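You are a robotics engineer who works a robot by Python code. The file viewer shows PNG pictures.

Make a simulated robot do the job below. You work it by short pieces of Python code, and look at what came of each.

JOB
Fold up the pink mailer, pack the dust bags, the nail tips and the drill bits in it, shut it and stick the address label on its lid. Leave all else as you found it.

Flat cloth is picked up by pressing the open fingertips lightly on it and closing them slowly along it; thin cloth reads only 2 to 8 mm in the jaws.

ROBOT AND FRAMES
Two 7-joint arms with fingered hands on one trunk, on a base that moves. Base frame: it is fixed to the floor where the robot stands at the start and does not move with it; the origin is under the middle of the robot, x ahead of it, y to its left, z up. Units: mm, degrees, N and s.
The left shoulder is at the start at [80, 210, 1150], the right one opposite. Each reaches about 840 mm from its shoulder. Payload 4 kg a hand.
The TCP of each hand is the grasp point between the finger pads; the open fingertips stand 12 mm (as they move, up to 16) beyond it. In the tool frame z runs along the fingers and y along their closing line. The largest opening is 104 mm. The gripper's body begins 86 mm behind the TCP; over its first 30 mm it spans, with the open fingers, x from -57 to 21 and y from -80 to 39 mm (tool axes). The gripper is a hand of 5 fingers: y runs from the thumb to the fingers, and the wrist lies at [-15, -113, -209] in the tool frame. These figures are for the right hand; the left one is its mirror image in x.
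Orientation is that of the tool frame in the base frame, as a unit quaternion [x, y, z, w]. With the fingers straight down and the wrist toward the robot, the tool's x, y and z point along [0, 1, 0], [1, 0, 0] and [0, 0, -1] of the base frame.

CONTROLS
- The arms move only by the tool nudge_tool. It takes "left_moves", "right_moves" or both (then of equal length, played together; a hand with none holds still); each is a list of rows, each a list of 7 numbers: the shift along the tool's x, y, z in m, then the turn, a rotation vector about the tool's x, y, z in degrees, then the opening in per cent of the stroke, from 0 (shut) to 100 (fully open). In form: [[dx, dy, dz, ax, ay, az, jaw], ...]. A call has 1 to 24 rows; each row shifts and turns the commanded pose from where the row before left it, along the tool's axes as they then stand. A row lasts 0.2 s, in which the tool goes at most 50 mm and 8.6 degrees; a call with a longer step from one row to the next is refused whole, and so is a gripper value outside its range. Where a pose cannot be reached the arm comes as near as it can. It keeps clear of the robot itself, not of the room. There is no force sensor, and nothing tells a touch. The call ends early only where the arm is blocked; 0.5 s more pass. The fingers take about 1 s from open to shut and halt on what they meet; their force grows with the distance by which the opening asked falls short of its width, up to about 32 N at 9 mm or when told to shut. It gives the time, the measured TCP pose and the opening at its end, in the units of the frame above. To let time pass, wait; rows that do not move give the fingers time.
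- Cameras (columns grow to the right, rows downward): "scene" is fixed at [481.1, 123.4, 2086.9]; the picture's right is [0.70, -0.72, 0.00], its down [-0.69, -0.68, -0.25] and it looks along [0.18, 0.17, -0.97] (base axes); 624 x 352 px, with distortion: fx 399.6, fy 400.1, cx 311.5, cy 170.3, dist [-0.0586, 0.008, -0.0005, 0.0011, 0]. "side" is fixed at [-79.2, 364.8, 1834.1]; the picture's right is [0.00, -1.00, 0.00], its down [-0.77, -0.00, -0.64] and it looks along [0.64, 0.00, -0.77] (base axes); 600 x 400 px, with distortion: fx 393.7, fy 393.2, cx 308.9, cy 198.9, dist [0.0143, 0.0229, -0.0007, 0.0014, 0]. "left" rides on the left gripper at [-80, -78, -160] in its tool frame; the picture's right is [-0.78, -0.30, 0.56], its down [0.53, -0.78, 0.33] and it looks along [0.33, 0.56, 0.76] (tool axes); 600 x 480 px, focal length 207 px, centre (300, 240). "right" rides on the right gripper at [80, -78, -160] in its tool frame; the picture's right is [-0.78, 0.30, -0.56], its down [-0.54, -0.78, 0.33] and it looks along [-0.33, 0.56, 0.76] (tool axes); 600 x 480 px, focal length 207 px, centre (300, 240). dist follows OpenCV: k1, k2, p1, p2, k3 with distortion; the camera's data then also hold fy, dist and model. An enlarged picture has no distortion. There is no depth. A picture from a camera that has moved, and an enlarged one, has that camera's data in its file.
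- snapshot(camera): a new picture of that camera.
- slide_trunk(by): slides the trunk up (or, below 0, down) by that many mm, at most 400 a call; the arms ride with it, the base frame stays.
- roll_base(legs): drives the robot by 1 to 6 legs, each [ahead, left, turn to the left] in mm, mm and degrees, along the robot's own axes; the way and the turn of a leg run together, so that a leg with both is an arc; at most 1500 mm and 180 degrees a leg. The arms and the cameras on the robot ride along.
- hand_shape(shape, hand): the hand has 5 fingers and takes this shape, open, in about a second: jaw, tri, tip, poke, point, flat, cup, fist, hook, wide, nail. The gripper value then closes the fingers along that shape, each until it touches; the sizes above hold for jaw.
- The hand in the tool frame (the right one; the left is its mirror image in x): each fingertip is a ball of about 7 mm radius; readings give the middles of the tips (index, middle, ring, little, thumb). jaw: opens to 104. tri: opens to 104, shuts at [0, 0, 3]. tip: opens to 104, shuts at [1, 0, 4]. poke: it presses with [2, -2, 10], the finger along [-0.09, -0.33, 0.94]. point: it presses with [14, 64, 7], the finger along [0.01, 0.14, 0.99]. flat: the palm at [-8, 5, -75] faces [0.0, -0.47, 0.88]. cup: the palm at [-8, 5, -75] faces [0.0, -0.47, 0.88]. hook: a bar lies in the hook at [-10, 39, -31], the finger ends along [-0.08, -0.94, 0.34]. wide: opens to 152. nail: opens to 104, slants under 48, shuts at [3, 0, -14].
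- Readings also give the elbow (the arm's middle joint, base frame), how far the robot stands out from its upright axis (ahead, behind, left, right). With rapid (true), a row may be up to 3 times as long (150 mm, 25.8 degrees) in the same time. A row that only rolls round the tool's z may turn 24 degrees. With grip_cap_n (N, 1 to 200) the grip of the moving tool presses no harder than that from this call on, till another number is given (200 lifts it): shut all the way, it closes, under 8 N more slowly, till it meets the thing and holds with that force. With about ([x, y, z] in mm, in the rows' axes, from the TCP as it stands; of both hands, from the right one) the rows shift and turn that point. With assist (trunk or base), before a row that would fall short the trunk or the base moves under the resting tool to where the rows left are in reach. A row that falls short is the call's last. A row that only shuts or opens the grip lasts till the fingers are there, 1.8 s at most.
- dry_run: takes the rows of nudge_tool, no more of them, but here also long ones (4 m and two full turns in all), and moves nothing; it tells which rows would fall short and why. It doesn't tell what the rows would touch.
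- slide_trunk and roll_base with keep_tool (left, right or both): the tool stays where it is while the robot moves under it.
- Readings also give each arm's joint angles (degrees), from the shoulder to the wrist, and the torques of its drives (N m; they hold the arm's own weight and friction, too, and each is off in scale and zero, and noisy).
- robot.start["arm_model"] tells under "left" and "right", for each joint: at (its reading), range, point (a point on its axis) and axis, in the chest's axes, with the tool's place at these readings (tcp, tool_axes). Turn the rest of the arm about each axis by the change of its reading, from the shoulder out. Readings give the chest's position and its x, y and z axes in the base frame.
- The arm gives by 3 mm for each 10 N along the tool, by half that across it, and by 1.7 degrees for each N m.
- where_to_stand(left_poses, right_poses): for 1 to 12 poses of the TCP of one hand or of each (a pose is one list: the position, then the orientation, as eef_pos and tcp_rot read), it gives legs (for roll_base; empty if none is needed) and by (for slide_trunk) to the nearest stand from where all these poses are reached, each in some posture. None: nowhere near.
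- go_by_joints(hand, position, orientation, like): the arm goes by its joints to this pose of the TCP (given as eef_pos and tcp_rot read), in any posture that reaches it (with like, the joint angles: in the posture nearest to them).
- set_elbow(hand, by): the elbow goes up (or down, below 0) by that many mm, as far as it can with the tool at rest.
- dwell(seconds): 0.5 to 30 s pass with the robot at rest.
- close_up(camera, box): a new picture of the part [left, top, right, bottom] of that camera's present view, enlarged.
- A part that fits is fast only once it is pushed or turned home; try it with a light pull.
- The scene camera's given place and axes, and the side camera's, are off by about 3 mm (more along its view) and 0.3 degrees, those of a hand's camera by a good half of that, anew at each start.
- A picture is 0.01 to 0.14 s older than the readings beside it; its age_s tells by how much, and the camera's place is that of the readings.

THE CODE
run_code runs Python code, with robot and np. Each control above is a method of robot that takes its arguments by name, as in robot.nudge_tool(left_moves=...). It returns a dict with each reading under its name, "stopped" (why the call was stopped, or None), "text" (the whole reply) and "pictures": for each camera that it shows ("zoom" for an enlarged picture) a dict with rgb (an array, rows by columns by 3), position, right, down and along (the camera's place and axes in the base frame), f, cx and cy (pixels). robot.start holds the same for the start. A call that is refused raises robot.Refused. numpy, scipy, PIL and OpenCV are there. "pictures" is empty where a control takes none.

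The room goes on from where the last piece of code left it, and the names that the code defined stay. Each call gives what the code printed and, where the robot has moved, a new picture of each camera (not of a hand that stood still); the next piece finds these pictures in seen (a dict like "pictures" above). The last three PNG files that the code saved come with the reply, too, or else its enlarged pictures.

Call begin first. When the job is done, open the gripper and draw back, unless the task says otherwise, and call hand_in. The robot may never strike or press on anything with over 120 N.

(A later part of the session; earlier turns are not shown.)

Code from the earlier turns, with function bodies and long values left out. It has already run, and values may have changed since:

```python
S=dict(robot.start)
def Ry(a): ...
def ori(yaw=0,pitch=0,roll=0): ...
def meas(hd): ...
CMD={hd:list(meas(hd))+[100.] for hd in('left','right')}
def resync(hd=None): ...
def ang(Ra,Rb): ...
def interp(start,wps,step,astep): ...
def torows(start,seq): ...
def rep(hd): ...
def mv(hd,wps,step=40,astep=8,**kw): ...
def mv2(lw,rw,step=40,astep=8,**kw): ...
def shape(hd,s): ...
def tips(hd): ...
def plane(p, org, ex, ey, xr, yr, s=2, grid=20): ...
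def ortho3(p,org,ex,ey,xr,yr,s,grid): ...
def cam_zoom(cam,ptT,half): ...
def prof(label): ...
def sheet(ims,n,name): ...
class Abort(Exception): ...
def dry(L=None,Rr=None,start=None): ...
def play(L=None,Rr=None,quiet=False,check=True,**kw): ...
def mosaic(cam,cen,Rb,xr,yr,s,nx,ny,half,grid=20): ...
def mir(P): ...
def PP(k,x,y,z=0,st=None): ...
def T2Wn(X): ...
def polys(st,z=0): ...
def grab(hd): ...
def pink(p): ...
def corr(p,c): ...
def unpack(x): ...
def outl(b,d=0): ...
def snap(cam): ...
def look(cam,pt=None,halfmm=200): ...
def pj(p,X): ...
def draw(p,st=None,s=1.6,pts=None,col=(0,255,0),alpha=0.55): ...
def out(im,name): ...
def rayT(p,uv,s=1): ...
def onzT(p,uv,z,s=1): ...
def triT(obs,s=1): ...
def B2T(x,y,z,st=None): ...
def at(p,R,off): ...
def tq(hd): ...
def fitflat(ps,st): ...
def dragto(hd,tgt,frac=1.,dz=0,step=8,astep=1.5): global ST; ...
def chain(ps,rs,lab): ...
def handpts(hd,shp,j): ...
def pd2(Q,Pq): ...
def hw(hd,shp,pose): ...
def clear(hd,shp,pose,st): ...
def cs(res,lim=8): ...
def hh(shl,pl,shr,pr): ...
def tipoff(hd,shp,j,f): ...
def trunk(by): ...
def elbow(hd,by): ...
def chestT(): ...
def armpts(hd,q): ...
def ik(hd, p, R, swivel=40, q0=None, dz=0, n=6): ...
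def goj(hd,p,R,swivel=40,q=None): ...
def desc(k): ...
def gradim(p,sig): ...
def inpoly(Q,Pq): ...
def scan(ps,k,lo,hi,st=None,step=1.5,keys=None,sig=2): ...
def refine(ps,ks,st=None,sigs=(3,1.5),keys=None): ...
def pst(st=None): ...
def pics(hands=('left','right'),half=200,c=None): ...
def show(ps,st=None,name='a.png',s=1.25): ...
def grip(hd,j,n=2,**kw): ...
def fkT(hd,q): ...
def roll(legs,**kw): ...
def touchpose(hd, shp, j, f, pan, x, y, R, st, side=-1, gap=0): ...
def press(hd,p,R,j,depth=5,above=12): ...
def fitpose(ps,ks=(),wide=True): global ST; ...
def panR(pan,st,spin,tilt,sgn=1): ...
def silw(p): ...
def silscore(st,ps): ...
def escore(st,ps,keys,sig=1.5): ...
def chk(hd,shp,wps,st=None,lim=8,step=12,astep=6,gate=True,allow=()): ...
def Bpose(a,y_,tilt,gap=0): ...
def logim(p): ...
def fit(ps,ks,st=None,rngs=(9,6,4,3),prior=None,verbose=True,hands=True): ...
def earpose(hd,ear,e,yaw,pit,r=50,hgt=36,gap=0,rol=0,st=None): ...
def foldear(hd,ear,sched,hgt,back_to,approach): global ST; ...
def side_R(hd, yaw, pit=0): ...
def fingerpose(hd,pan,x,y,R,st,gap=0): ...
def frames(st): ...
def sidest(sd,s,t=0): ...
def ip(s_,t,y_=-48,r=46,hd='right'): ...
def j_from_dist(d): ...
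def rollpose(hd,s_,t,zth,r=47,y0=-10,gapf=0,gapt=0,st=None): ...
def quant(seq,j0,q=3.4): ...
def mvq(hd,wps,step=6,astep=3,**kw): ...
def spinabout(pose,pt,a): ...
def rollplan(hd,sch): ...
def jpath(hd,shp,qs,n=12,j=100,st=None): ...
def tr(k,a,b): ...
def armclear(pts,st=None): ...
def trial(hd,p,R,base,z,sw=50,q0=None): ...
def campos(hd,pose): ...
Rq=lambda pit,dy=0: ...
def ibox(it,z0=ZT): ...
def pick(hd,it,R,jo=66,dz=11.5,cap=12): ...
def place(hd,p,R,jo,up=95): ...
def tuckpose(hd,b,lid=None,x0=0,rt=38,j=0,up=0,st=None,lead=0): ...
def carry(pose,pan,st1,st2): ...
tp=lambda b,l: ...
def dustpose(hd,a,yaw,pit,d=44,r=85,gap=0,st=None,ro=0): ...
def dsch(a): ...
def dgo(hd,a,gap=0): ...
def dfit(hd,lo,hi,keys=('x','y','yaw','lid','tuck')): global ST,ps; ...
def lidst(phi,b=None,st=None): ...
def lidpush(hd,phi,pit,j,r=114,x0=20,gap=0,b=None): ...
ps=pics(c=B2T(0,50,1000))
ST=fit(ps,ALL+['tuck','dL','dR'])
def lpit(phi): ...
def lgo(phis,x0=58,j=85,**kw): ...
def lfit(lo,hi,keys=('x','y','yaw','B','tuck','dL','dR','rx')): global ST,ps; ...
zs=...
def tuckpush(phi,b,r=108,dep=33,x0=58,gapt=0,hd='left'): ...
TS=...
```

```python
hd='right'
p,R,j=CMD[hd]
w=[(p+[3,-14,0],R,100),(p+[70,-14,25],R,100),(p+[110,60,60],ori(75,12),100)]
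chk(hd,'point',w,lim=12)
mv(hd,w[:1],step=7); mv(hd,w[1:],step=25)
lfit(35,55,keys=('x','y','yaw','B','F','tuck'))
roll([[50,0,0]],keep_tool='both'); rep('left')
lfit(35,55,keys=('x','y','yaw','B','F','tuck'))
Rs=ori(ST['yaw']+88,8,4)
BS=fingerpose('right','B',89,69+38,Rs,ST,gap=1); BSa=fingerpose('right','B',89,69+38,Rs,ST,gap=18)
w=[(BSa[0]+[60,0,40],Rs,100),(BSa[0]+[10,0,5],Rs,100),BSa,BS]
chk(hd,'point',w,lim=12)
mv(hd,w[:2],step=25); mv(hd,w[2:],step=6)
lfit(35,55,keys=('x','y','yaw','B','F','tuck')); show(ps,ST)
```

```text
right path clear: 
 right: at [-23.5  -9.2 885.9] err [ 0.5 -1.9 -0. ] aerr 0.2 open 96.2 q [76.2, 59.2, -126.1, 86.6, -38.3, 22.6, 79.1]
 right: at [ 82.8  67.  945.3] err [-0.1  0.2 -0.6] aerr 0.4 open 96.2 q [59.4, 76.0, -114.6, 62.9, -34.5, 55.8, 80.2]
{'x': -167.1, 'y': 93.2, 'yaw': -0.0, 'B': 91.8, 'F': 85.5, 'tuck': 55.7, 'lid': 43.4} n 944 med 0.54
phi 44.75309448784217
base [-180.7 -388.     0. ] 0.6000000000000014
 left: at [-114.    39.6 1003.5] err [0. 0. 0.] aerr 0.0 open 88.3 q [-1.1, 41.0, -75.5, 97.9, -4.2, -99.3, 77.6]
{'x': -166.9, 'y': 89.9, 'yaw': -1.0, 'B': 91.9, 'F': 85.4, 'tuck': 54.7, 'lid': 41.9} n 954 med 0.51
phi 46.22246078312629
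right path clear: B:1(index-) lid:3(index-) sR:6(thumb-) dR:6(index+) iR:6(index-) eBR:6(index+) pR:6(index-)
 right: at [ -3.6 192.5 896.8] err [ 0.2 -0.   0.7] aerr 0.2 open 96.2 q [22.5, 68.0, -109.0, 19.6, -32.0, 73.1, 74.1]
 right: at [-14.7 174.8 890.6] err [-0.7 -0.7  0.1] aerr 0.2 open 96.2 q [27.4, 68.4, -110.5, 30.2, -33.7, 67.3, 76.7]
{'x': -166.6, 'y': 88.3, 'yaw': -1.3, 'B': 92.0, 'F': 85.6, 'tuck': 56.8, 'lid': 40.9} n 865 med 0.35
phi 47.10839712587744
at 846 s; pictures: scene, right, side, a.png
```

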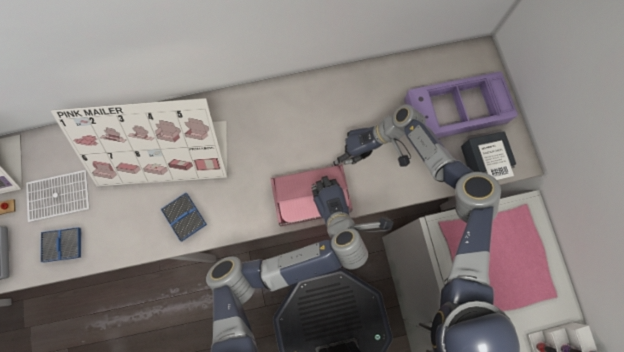

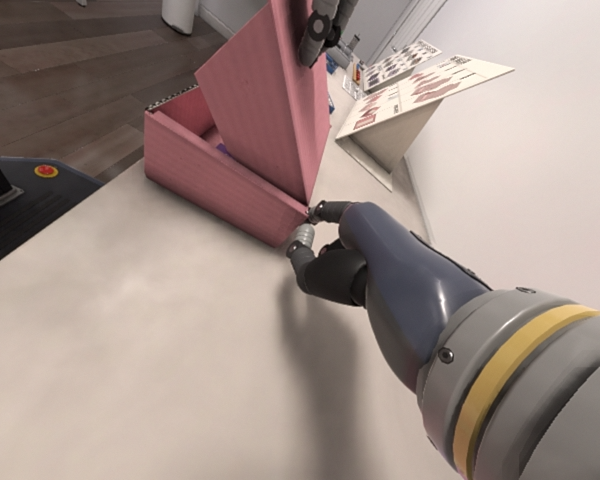

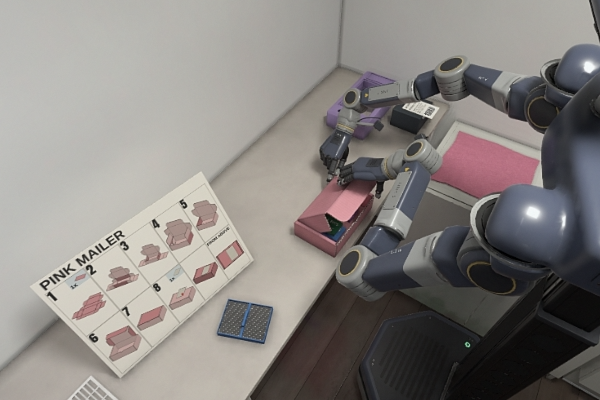

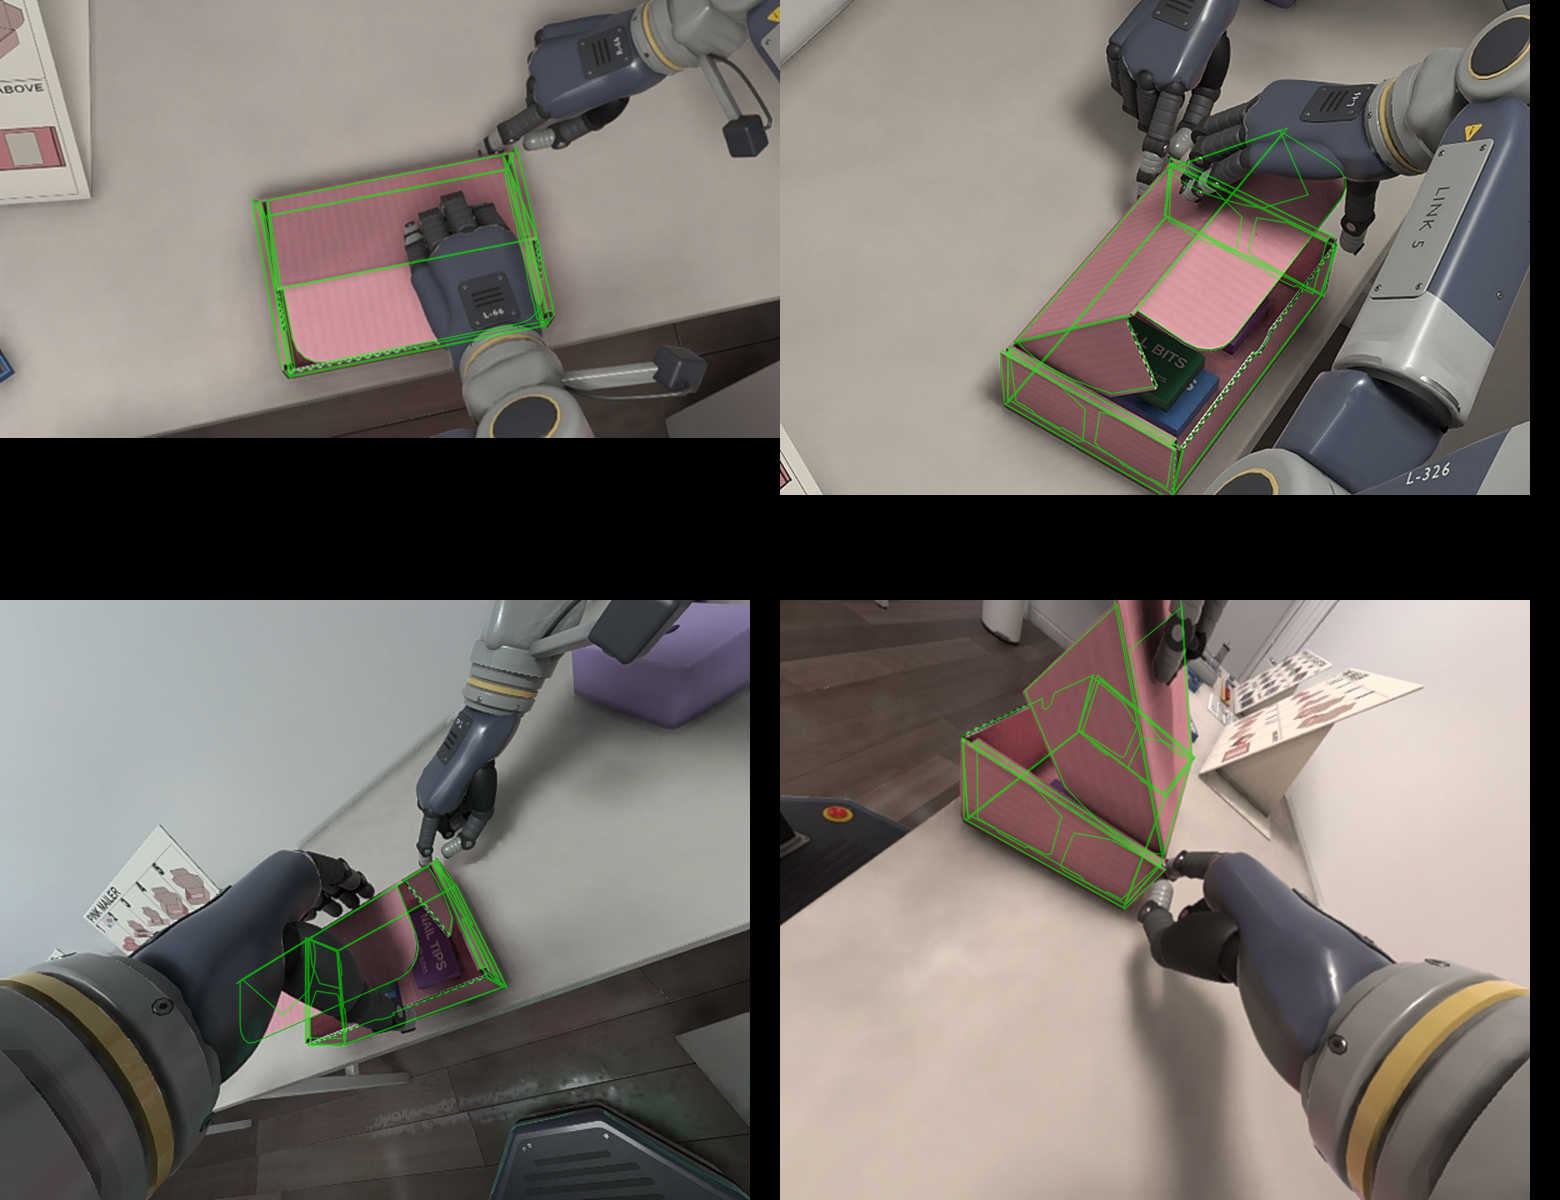

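```python
hd='left'
Rl,tl=frames(ST)['lid']; print(((tips(hd)-tl)@Rl).round(1))
mv(hd,[lidpush(hd,f,pt,85,r=r,x0=58)[0] for f,pt,r in [(42,5,105),(37,2,106),(31,-2,107)]],step=6,astep=3)
lfit(25,45,keys=('x','y','yaw','B','F','tuck'))
pose,pit,st=tuckpush(31,ST['tuck'],r=107,dep=40,gapt=3); print(pit,pose[2],cs(clear(hd,'jaw',pose,st),10))
pose2,pit,st=tuckpush(31,ST['tuck'],r=107,dep=55,gapt=10); print(pit,pose2[2],cs(clear(hd,'jaw',pose2,st),10))
Rb,tb=frames(ST)['base']; print(((tips('right')[0]-tb)@Rb).round(1))
show(ps,ST)
```

```text
[[ 55.3 235.4  -9.3]
 [ 38.6 235.6  -8.5]
 [ 22.  238.2 -10.5]
 [  6.7 252.9 -18.2]
 [ 57.1 296.   75.1]]
 left: at [-116.7   15.1  992.5] err [-0.4 -0.3 -0.1] aerr 0.2 open 89.7 q [0.6, 39.8, -72.3, 99.3, 5.0, -99.3, 71.4]
{'x': -166.1, 'y': 80.2, 'yaw': -3.7, 'B': 91.6, 'F': 86.1, 'tuck': 57.1, 'lid': 54.8} n 786 med 0.35
phi 33.668015085686704
0.38450325807244107 51.463957516223545 lid:-0(index-) tuck:4(thumb-)
0.5125505113270679 67.69148504857952 lid:0(index-)
[82.  89.5 37.4]
at 847 s; pictures: scene, left, side, a.png
```

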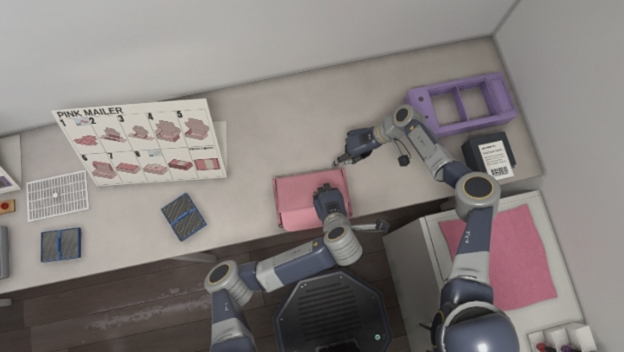

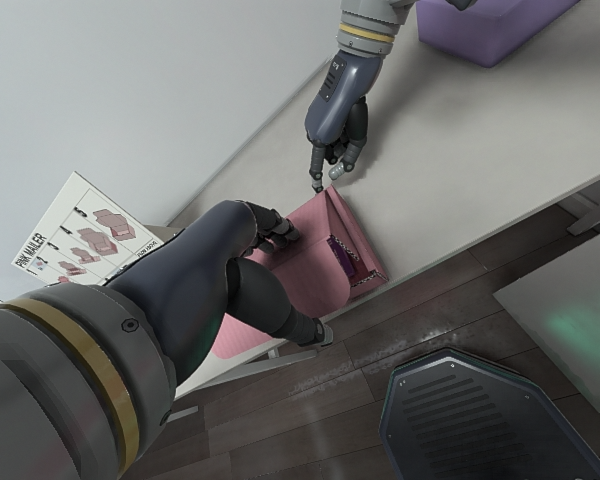

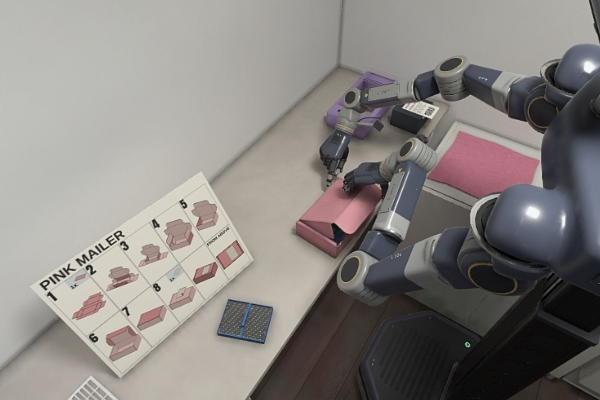

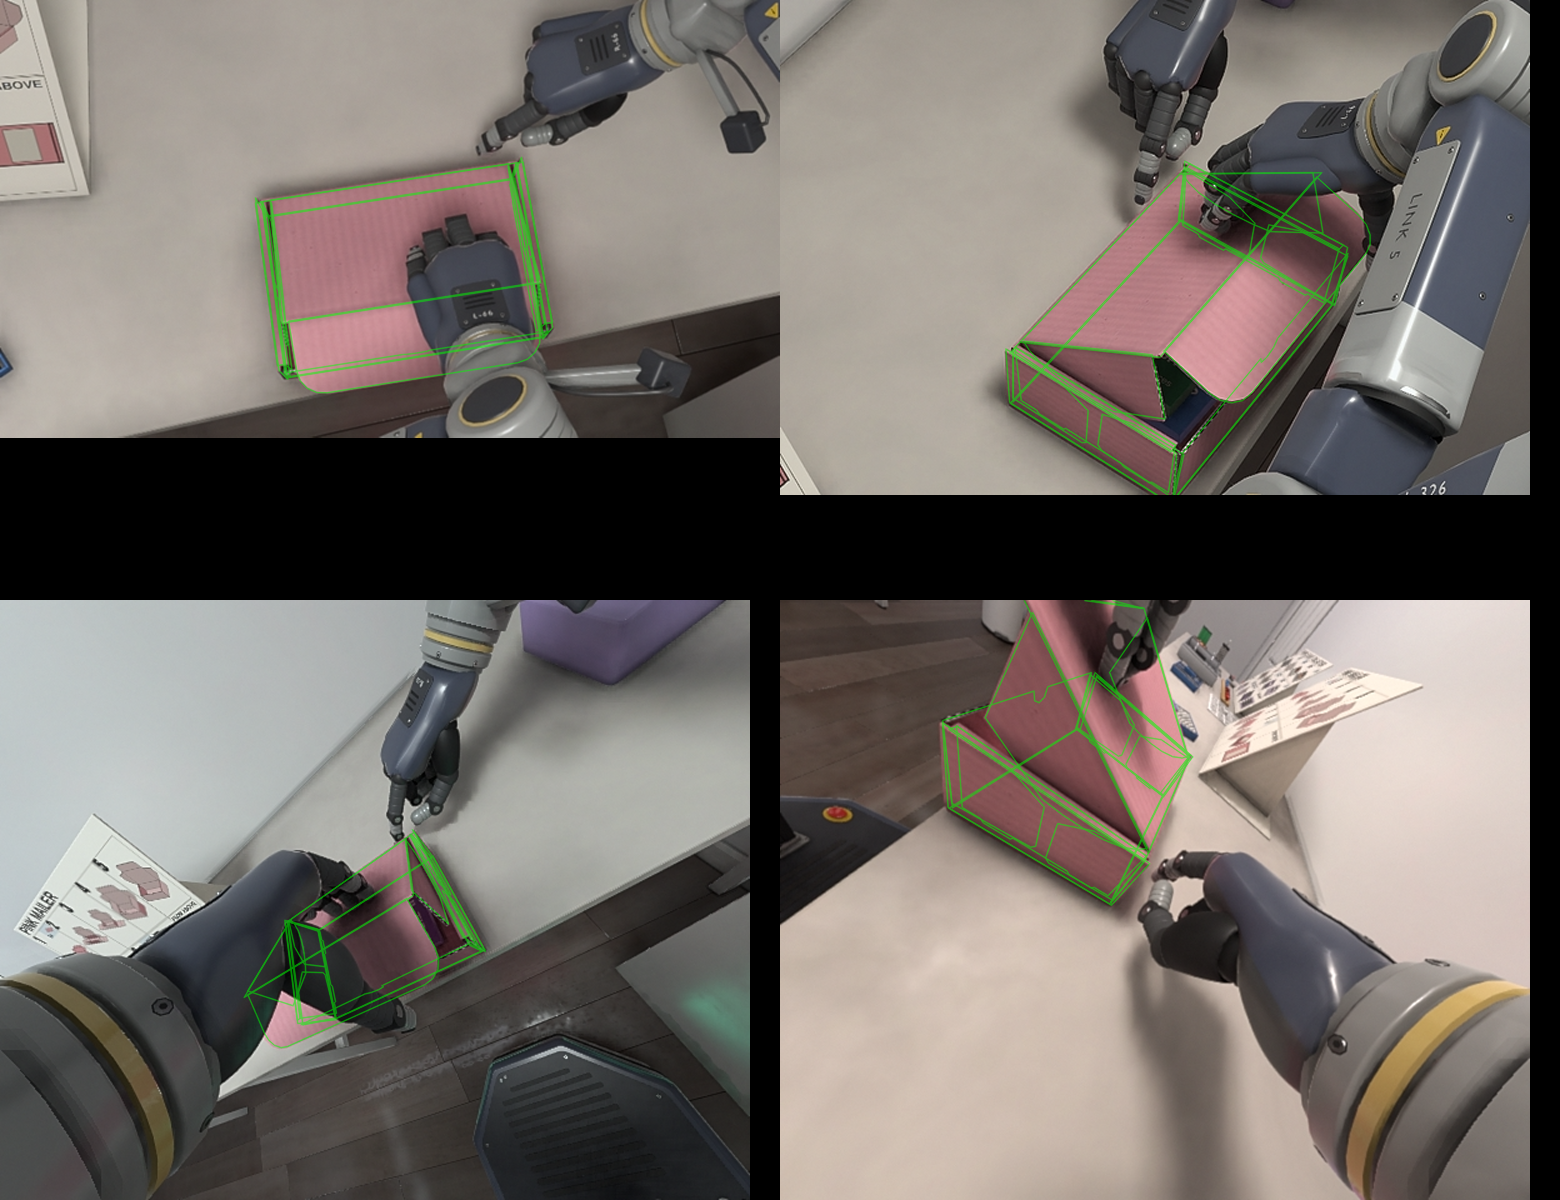

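```python
Rs=ori(ST['yaw']+88,8,4)
BS=fingerpose('right','B',86,69+38,Rs,ST,gap=-0.5)
print(cs(clear('right','point',BS,ST),8))
mv('right',[BS],step=5)
lfit(25,45,keys=('x','y','yaw','B','F','tuck'))
Rl,tl=frames(ST)['lid']; print(((tips('left')-tl)@Rl).round(1))
w=[tuckpush(32,57,r=105,dep=52,gapt=10,x0=48)[0],tuckpush(31,58,r=106,dep=41,gapt=1,x0=48)[0],tuckpush(31,70,r=106,dep=38,x0=48)[0],tuckpush(30,85,r=106,dep=36,x0=48)[0]]
print([(x[0].round(),round(x[2])) for x in w],CMD['left'][0].round())
mvq('left',w,step=5,astep=2.5,grip_cap_n=32)
mv('left',[(None,None,None,2)],quiet=True)
ps=pics(c=B2T(0,20,940),half=170); st=lidst(30); st['tuck']=scan(ps,'tuck',55,105,st); ST=fit(ps,['x','y','yaw','B','F','lid','tuck'],st); print('phi',180-ST['B']-ST['lid']); show(ps,ST)
Rt,tt=frames(ST)['tuck']; print('thumb on tuck',((tips('left')[4]-tt)@Rt).round(1))
Rl,tl=frames(ST)['lid']; print(((tips('left')-tl)@Rl).round(1))
```

```text
B:-0(index-) lid:1(index-) sR:2(thumb-) pR:5(thumb+) dR:5(index+) iR:7(index-) eBR:7(thumb-)
 right: at [-11.9 157.5 890.9] err [0.5 0.2 0.5] aerr 0.2 open 96.2 q [33.9, 69.3, -112.5, 41.1, -35.1, 60.9, 80.7]
{'x': -166.1, 'y': 79.4, 'yaw': -3.9, 'B': 91.3, 'F': 87.3, 'tuck': 56.5, 'lid': 54.9} n 794 med 0.4
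phi 33.866476681845434
[[ 57.  230.9  -8.6]
 [ 41.3 231.7  -7.5]
 [ 23.8 232.8 -10.6]
 [  8.3 242.9 -23.5]
 [ 56.1 320.3  45.8]]
[(array([-111.,   16.,  994.]), 67), (array([-111.,   22.,  990.]), 52), (array([-111.,   24.,  986.]), 47), (array([-111.,   26.,  981.]), 42)] [-116.   15.  993.]
 left: at [-110.6   26.4  982.2] err [0.  0.1 1.6] aerr 0.2 open 55.9 q [6.9, 34.3, -89.5, 100.5, -19.6, -90.4, 79.4]
{'x': -164.6, 'y': 78.6, 'yaw': -4.4, 'B': 91.5, 'F': 85.8, 'lid': 55.2, 'tuck': 84.2} n 924 med 0.41
phi 33.27029674241342
thumb on tuck [ 58.1 310.9  -6.5]
[[ 63.3 235.5  -7.7]
 [ 47.3 235.2  -8.5]
 [ 31.7 235.7 -14.3]
 [ 16.5 250.3 -17. ]
 [ 58.1 278.   41.5]]
at 852 s; pictures: scene, right, left, side, a.png
```

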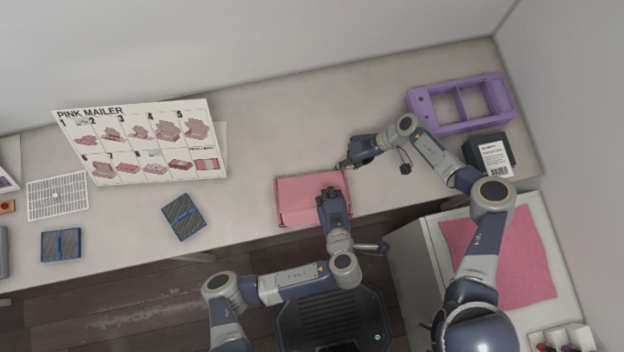

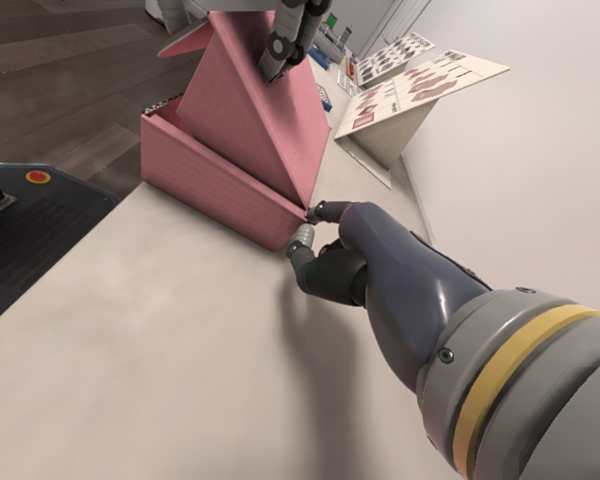

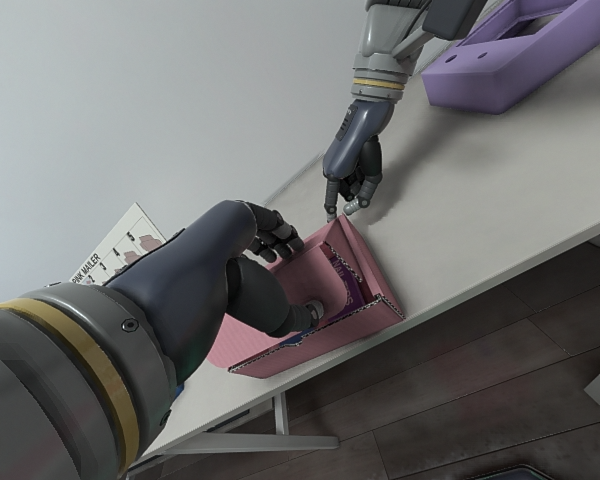

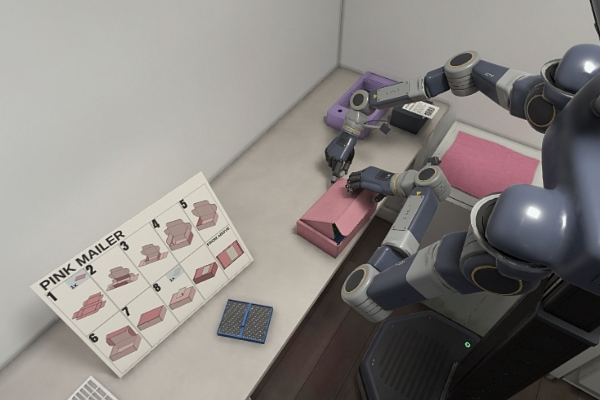

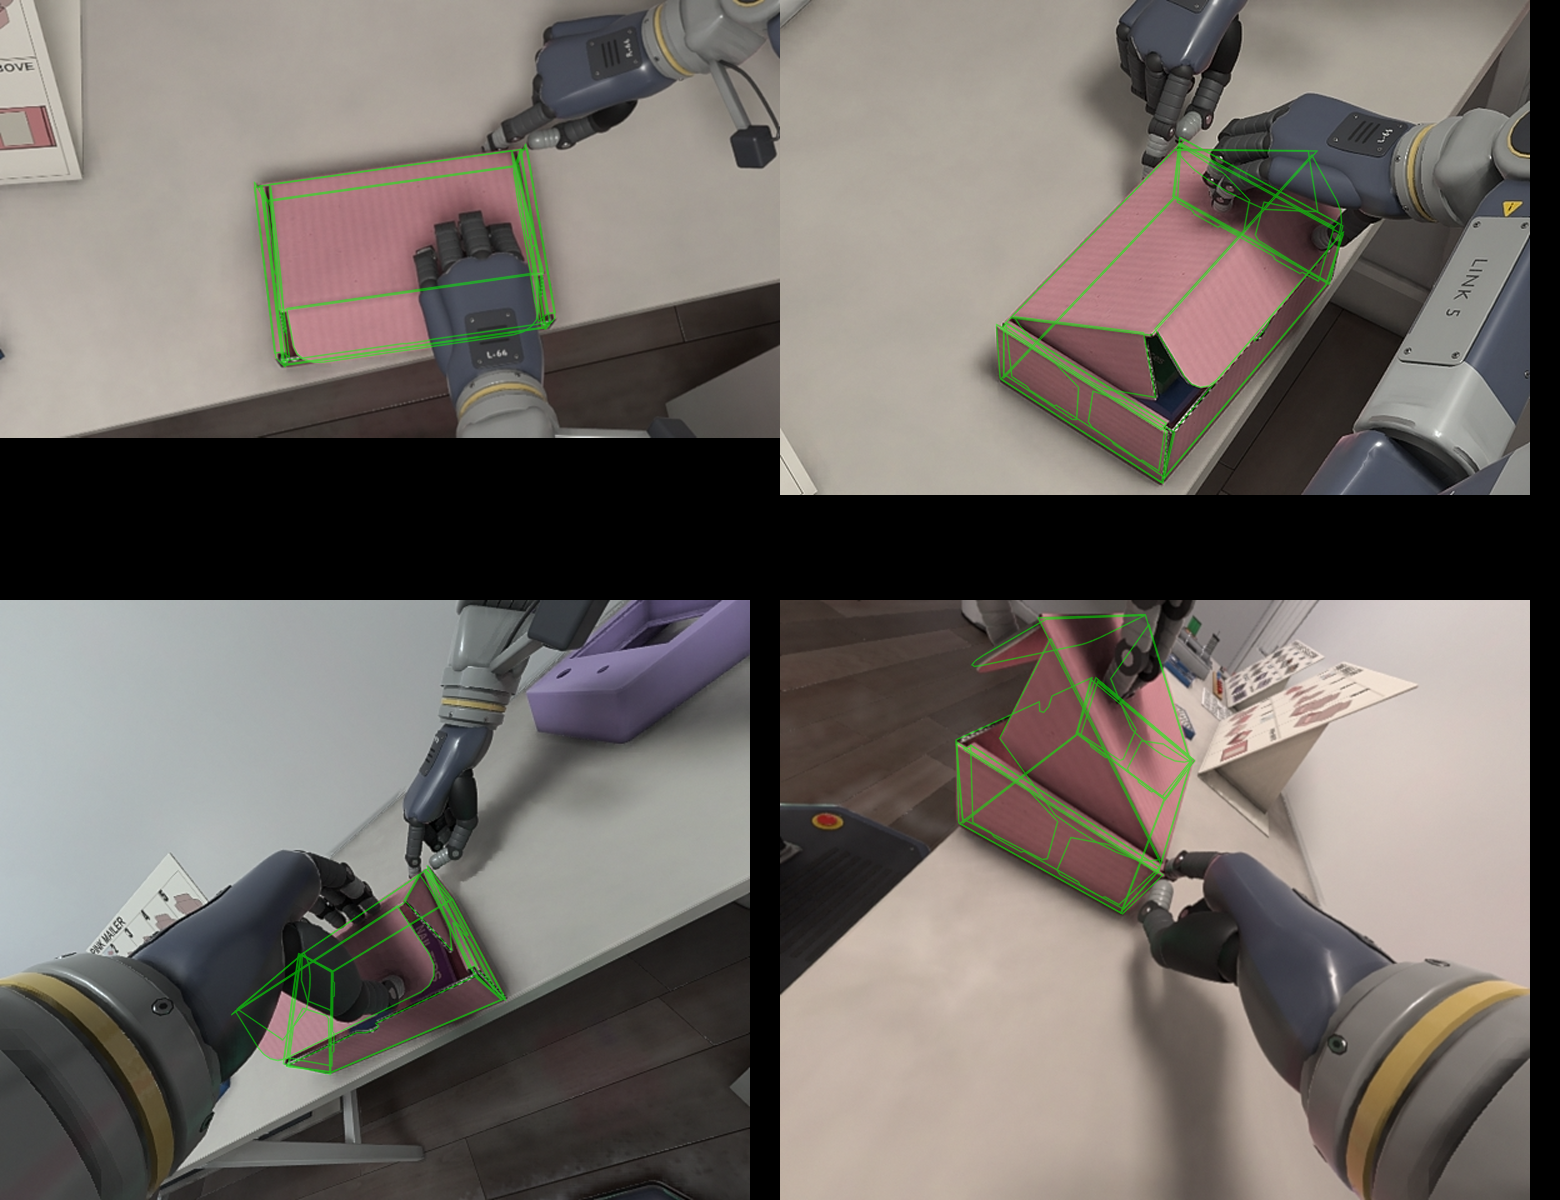

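```python
def tfit(lo=70,hi=125,phi=None):
    global ST,ps
    ps=pics(c=B2T(0,0,940),half=160); st=dict(ST) if phi is None else lidst(phi); st=fit(ps,['x','y','yaw','lid'],st,verbose=False); st['tuck']=scan(ps,'tuck',lo,hi,st); ST=fit(ps,['x','y','yaw','B','F','lid','tuck'],st)
    Rb,tb=frames(ST)['base']; Rt,tt=frames(ST)['tuck']; Rl,tl=frames(ST)['lid']
    print('phi',round(180-ST['B']-ST['lid'],1),'tip',(Rb.T@(PP('tuck',0,326.7,-1.25)-tb))[1:].round(1),'Ftop',(Rb.T@(PP('F',0,-133.5,1.25)-tb))[1:].round(1),'thumb',((tips('left')[4]-tt)@Rt).round(1),((tips('left')[4]-tb)@Rb).round(1),'mid',((tips('left')[1]-tl)@Rl).round(1),'open',S['left_opening'],CMD['left'][2])
mv('left',[(None,None,None,3)],quiet=True)
tfit(); show(ps,ST)
```

```text
{'x': -164.5, 'y': 78.6, 'yaw': -4.4, 'B': 91.5, 'F': 85.7, 'lid': 56.1, 'tuck': 84.3} n 919 med 0.4
phi 32.4 tip [-82.9  90. ] Ftop [-71.9  63.8] thumb [ 56.8 308.8  -5.5] [ 56.8 -75.2 106.7] mid [ 46.1 235.7  -7.9] open 48.5 44.47986250953923
at 853 s; pictures: scene, left, side, a.png
```

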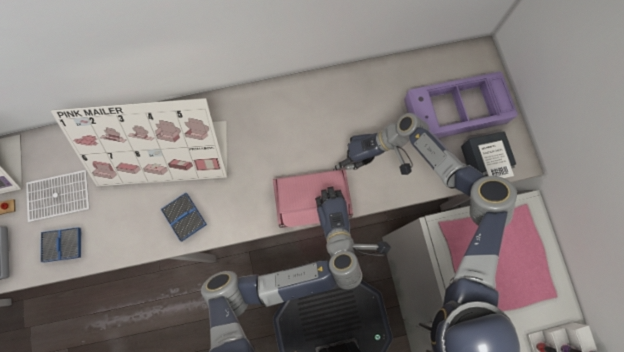

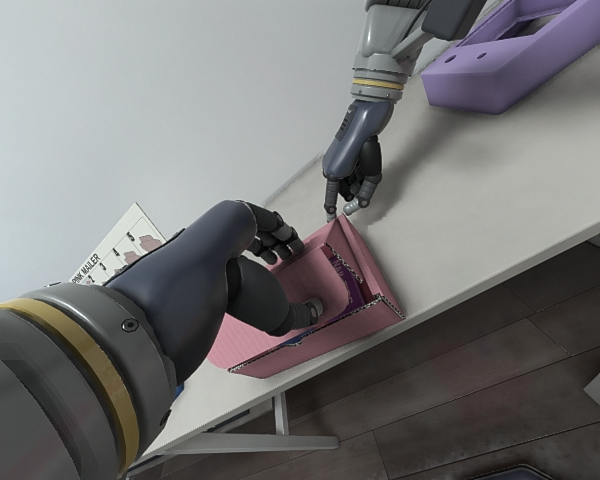

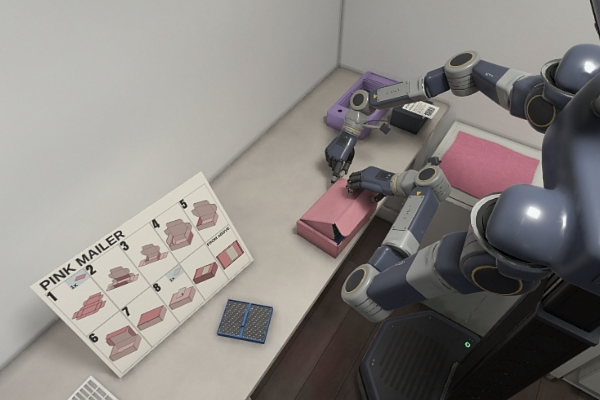

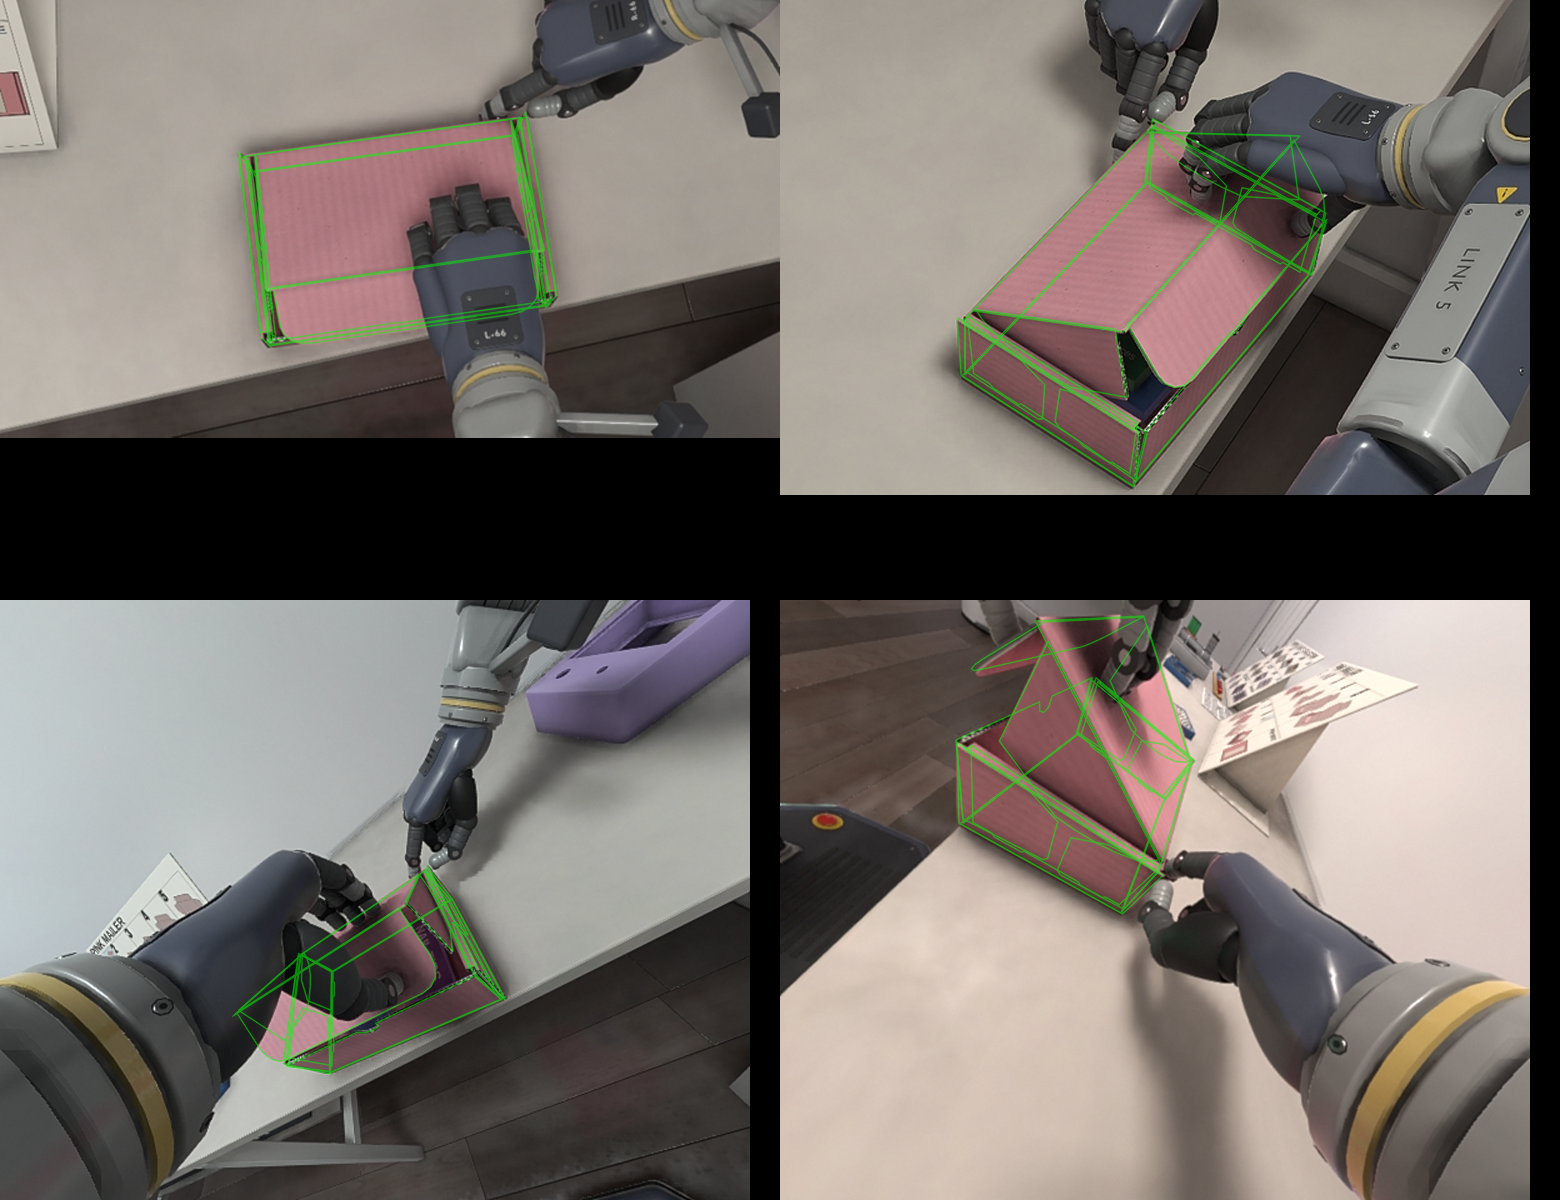

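```python
w=[tuckpush(30,94,r=103,dep=39,x0=46,gapt=-1)[0],tuckpush(28,104,r=103,dep=38,x0=46,gapt=-1)[0]]
print([(x[0].round(),round(x[2])) for x in w],CMD['left'][0].round())
mv('left',w,step=4,astep=2.5)
mv('left',[(None,None,None,4)],quiet=True)
tfit(85,120,phi=29)
zs=[look('side',B2T(-60,-65,935),55),look('left',B2T(80,-65,935),50),look('right',B2T(90,-65,935),50),look('scene',B2T(-50,-65,935),60)]
sheet([draw(p,None,1.25) for p in zs],2,'b.png'); show(ps,ST)
```

```text
[(array([-111.,   28.,  976.]), 43), (array([-111.,   29.,  971.]), 38)] [-111.   26.  981.]
 left: at [-111.8   28.   971.6] err [-0.6 -1.   0.7] aerr 0.4 open 43.1 q [11.0, 32.4, -101.9, 97.1, -35.7, -87.6, 89.5]
{'x': -164.8, 'y': 81.7, 'yaw': -4.9, 'B': 91.3, 'F': 85.7, 'lid': 60.1, 'tuck': 97.0} n 929 med 0.39
phi 28.6 tip [-72.6  73.5] Ftop [-71.9  63.8] thumb [ 57.7 307.6  -5.8] [ 57.7 -69.9  93. ] mid [ 46.3 238.6  -8.2] open 43.0 38.39393429442082
at 856 s; pictures: scene, right, left, side, b.png, a.png
```

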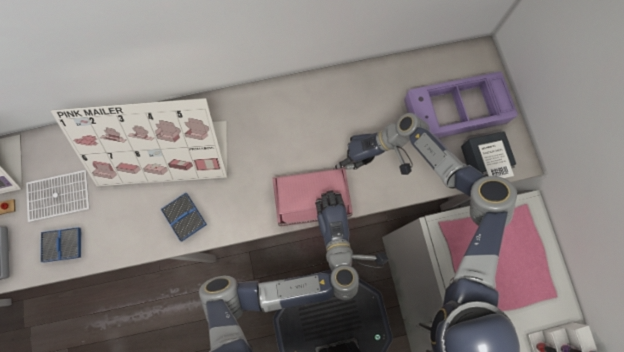

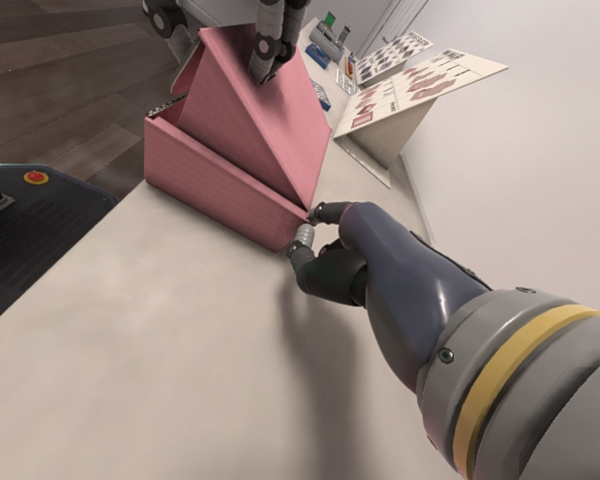

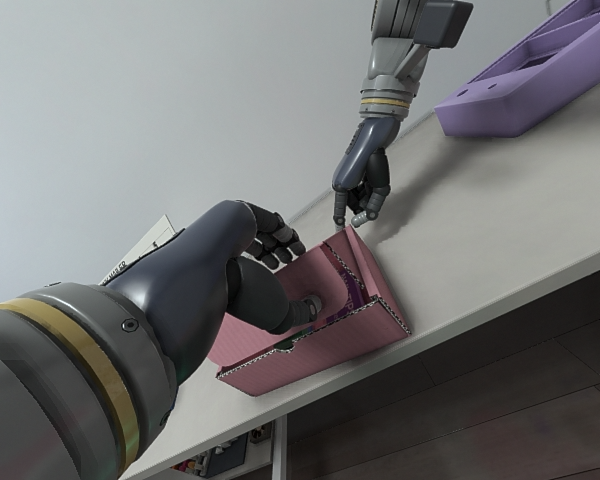

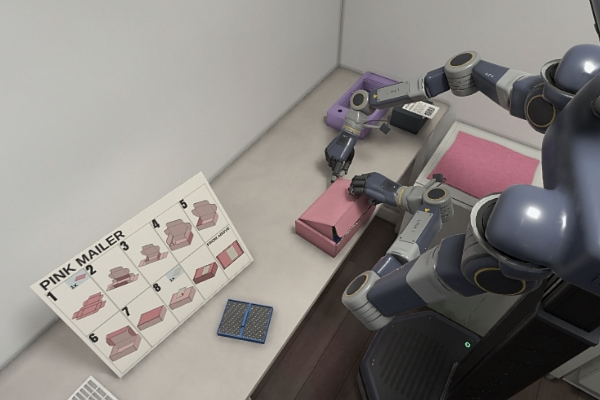

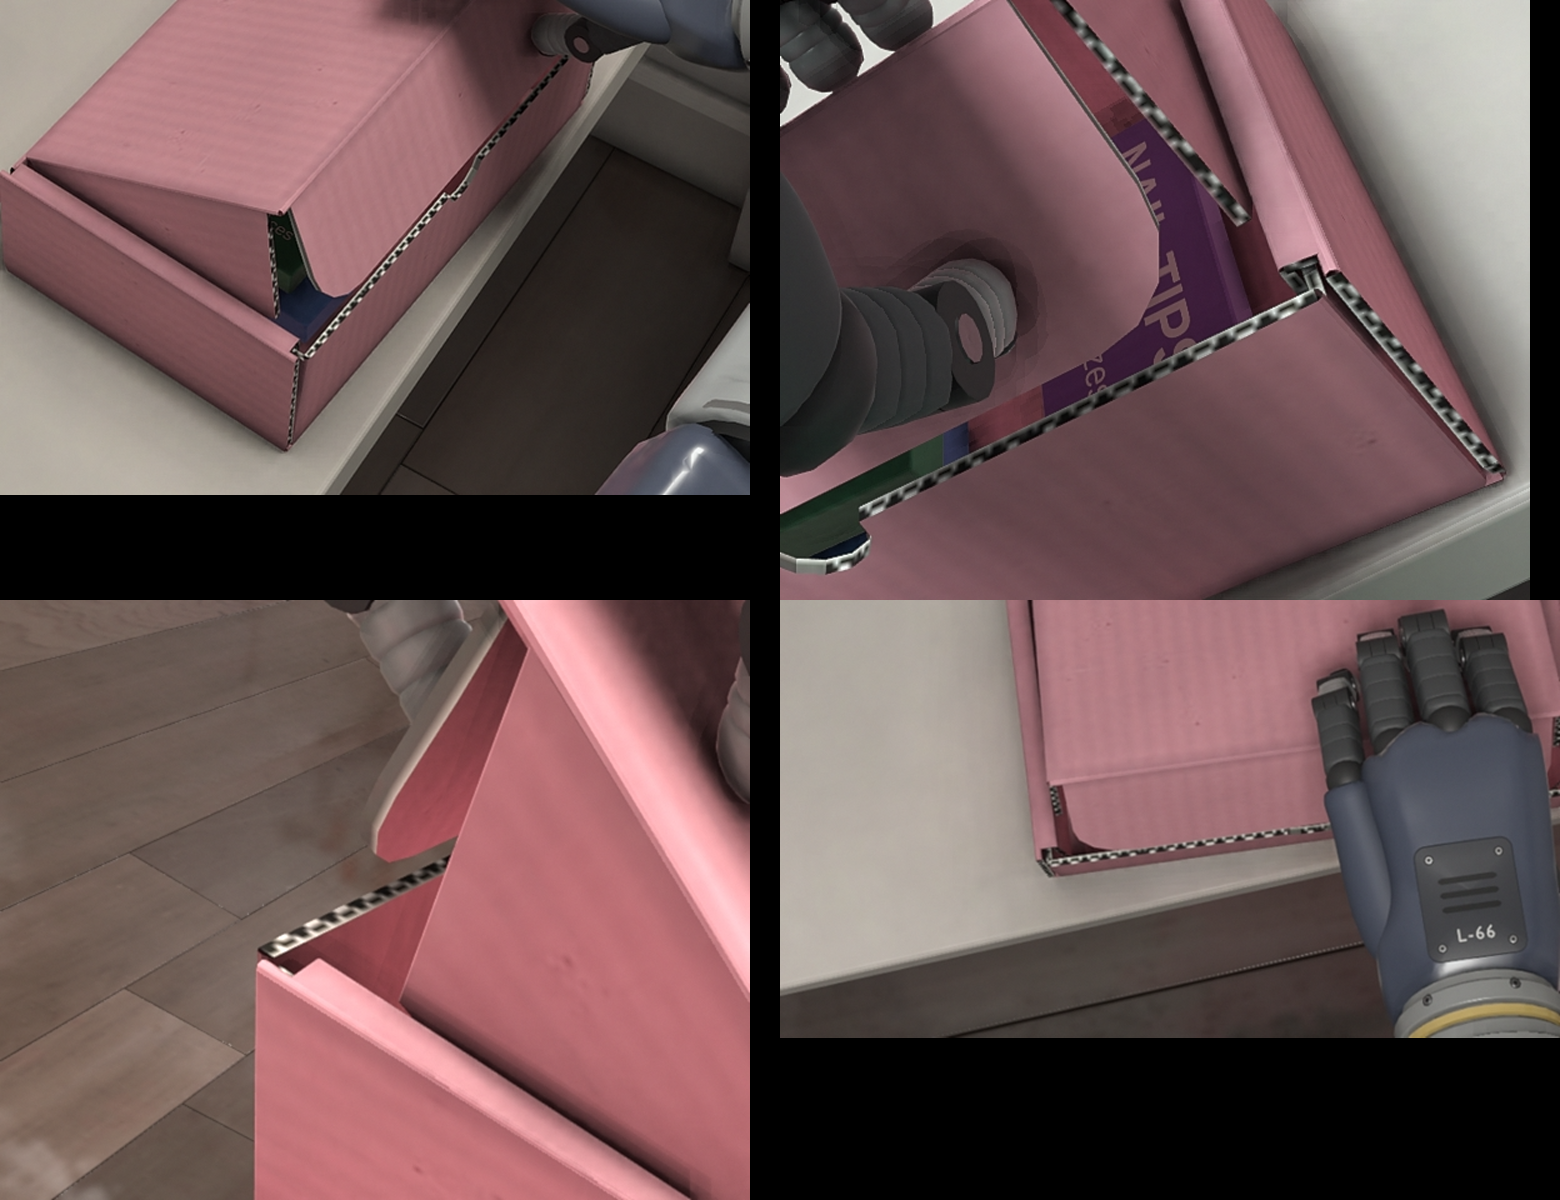

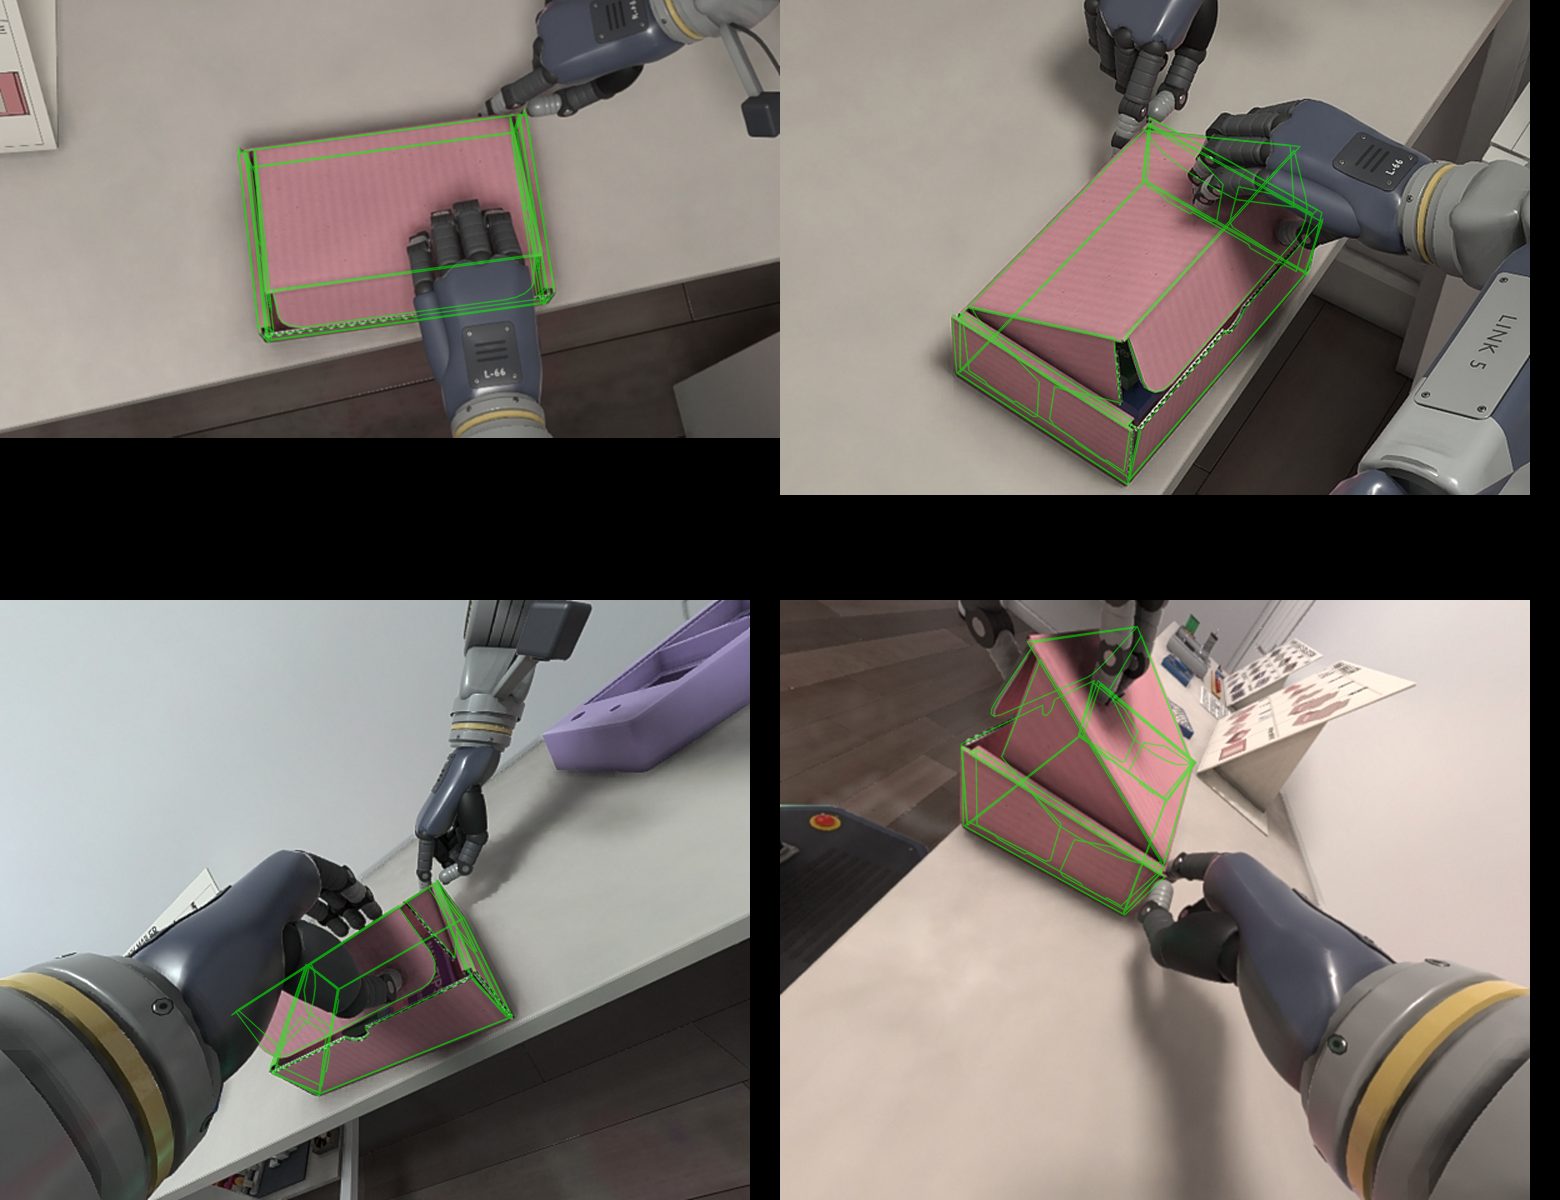

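```python
w=[tuckpush(27.5,105,r=105,dep=38,x0=46,gapt=-2)[0]]
print([(x[0].round(1),round(x[2])) for x in w],CMD['left'][0].round(1))
w=[(w[0][0],w[0][1],min(w[0][2],CMD['left'][2]-3.5))]
mv('left',w,step=3,astep=2.5)
mv('left',[(None,None,None,4)],quiet=True)
tfit(90,120,phi=28); show(ps,ST)
```

```text
[(array([-111.9,   31.3,  970. ]), 36)] [-111.2   29.   970.9]
 left: at [-111.1   29.6  971.5] err [ 0.9 -1.7  1.5] aerr 0.3 open 42.7 q [11.5, 32.1, -104.4, 95.5, -39.9, -87.5, 92.4]
{'x': -164.8, 'y': 82.4, 'yaw': -5.0, 'B': 91.9, 'F': 86.2, 'lid': 59.1, 'tuck': 103.1} n 962 med 0.43
phi 29.0 tip [-67.3  72.6] Ftop [-71.3  63.8] thumb [ 58.4 308.1  -6.7] [ 58.4 -67.4  92. ] mid [ 47.2 239.3  -8. ] open 40.4 34.89393429442082
at 858 s; pictures: scene, left, side, a.png
```

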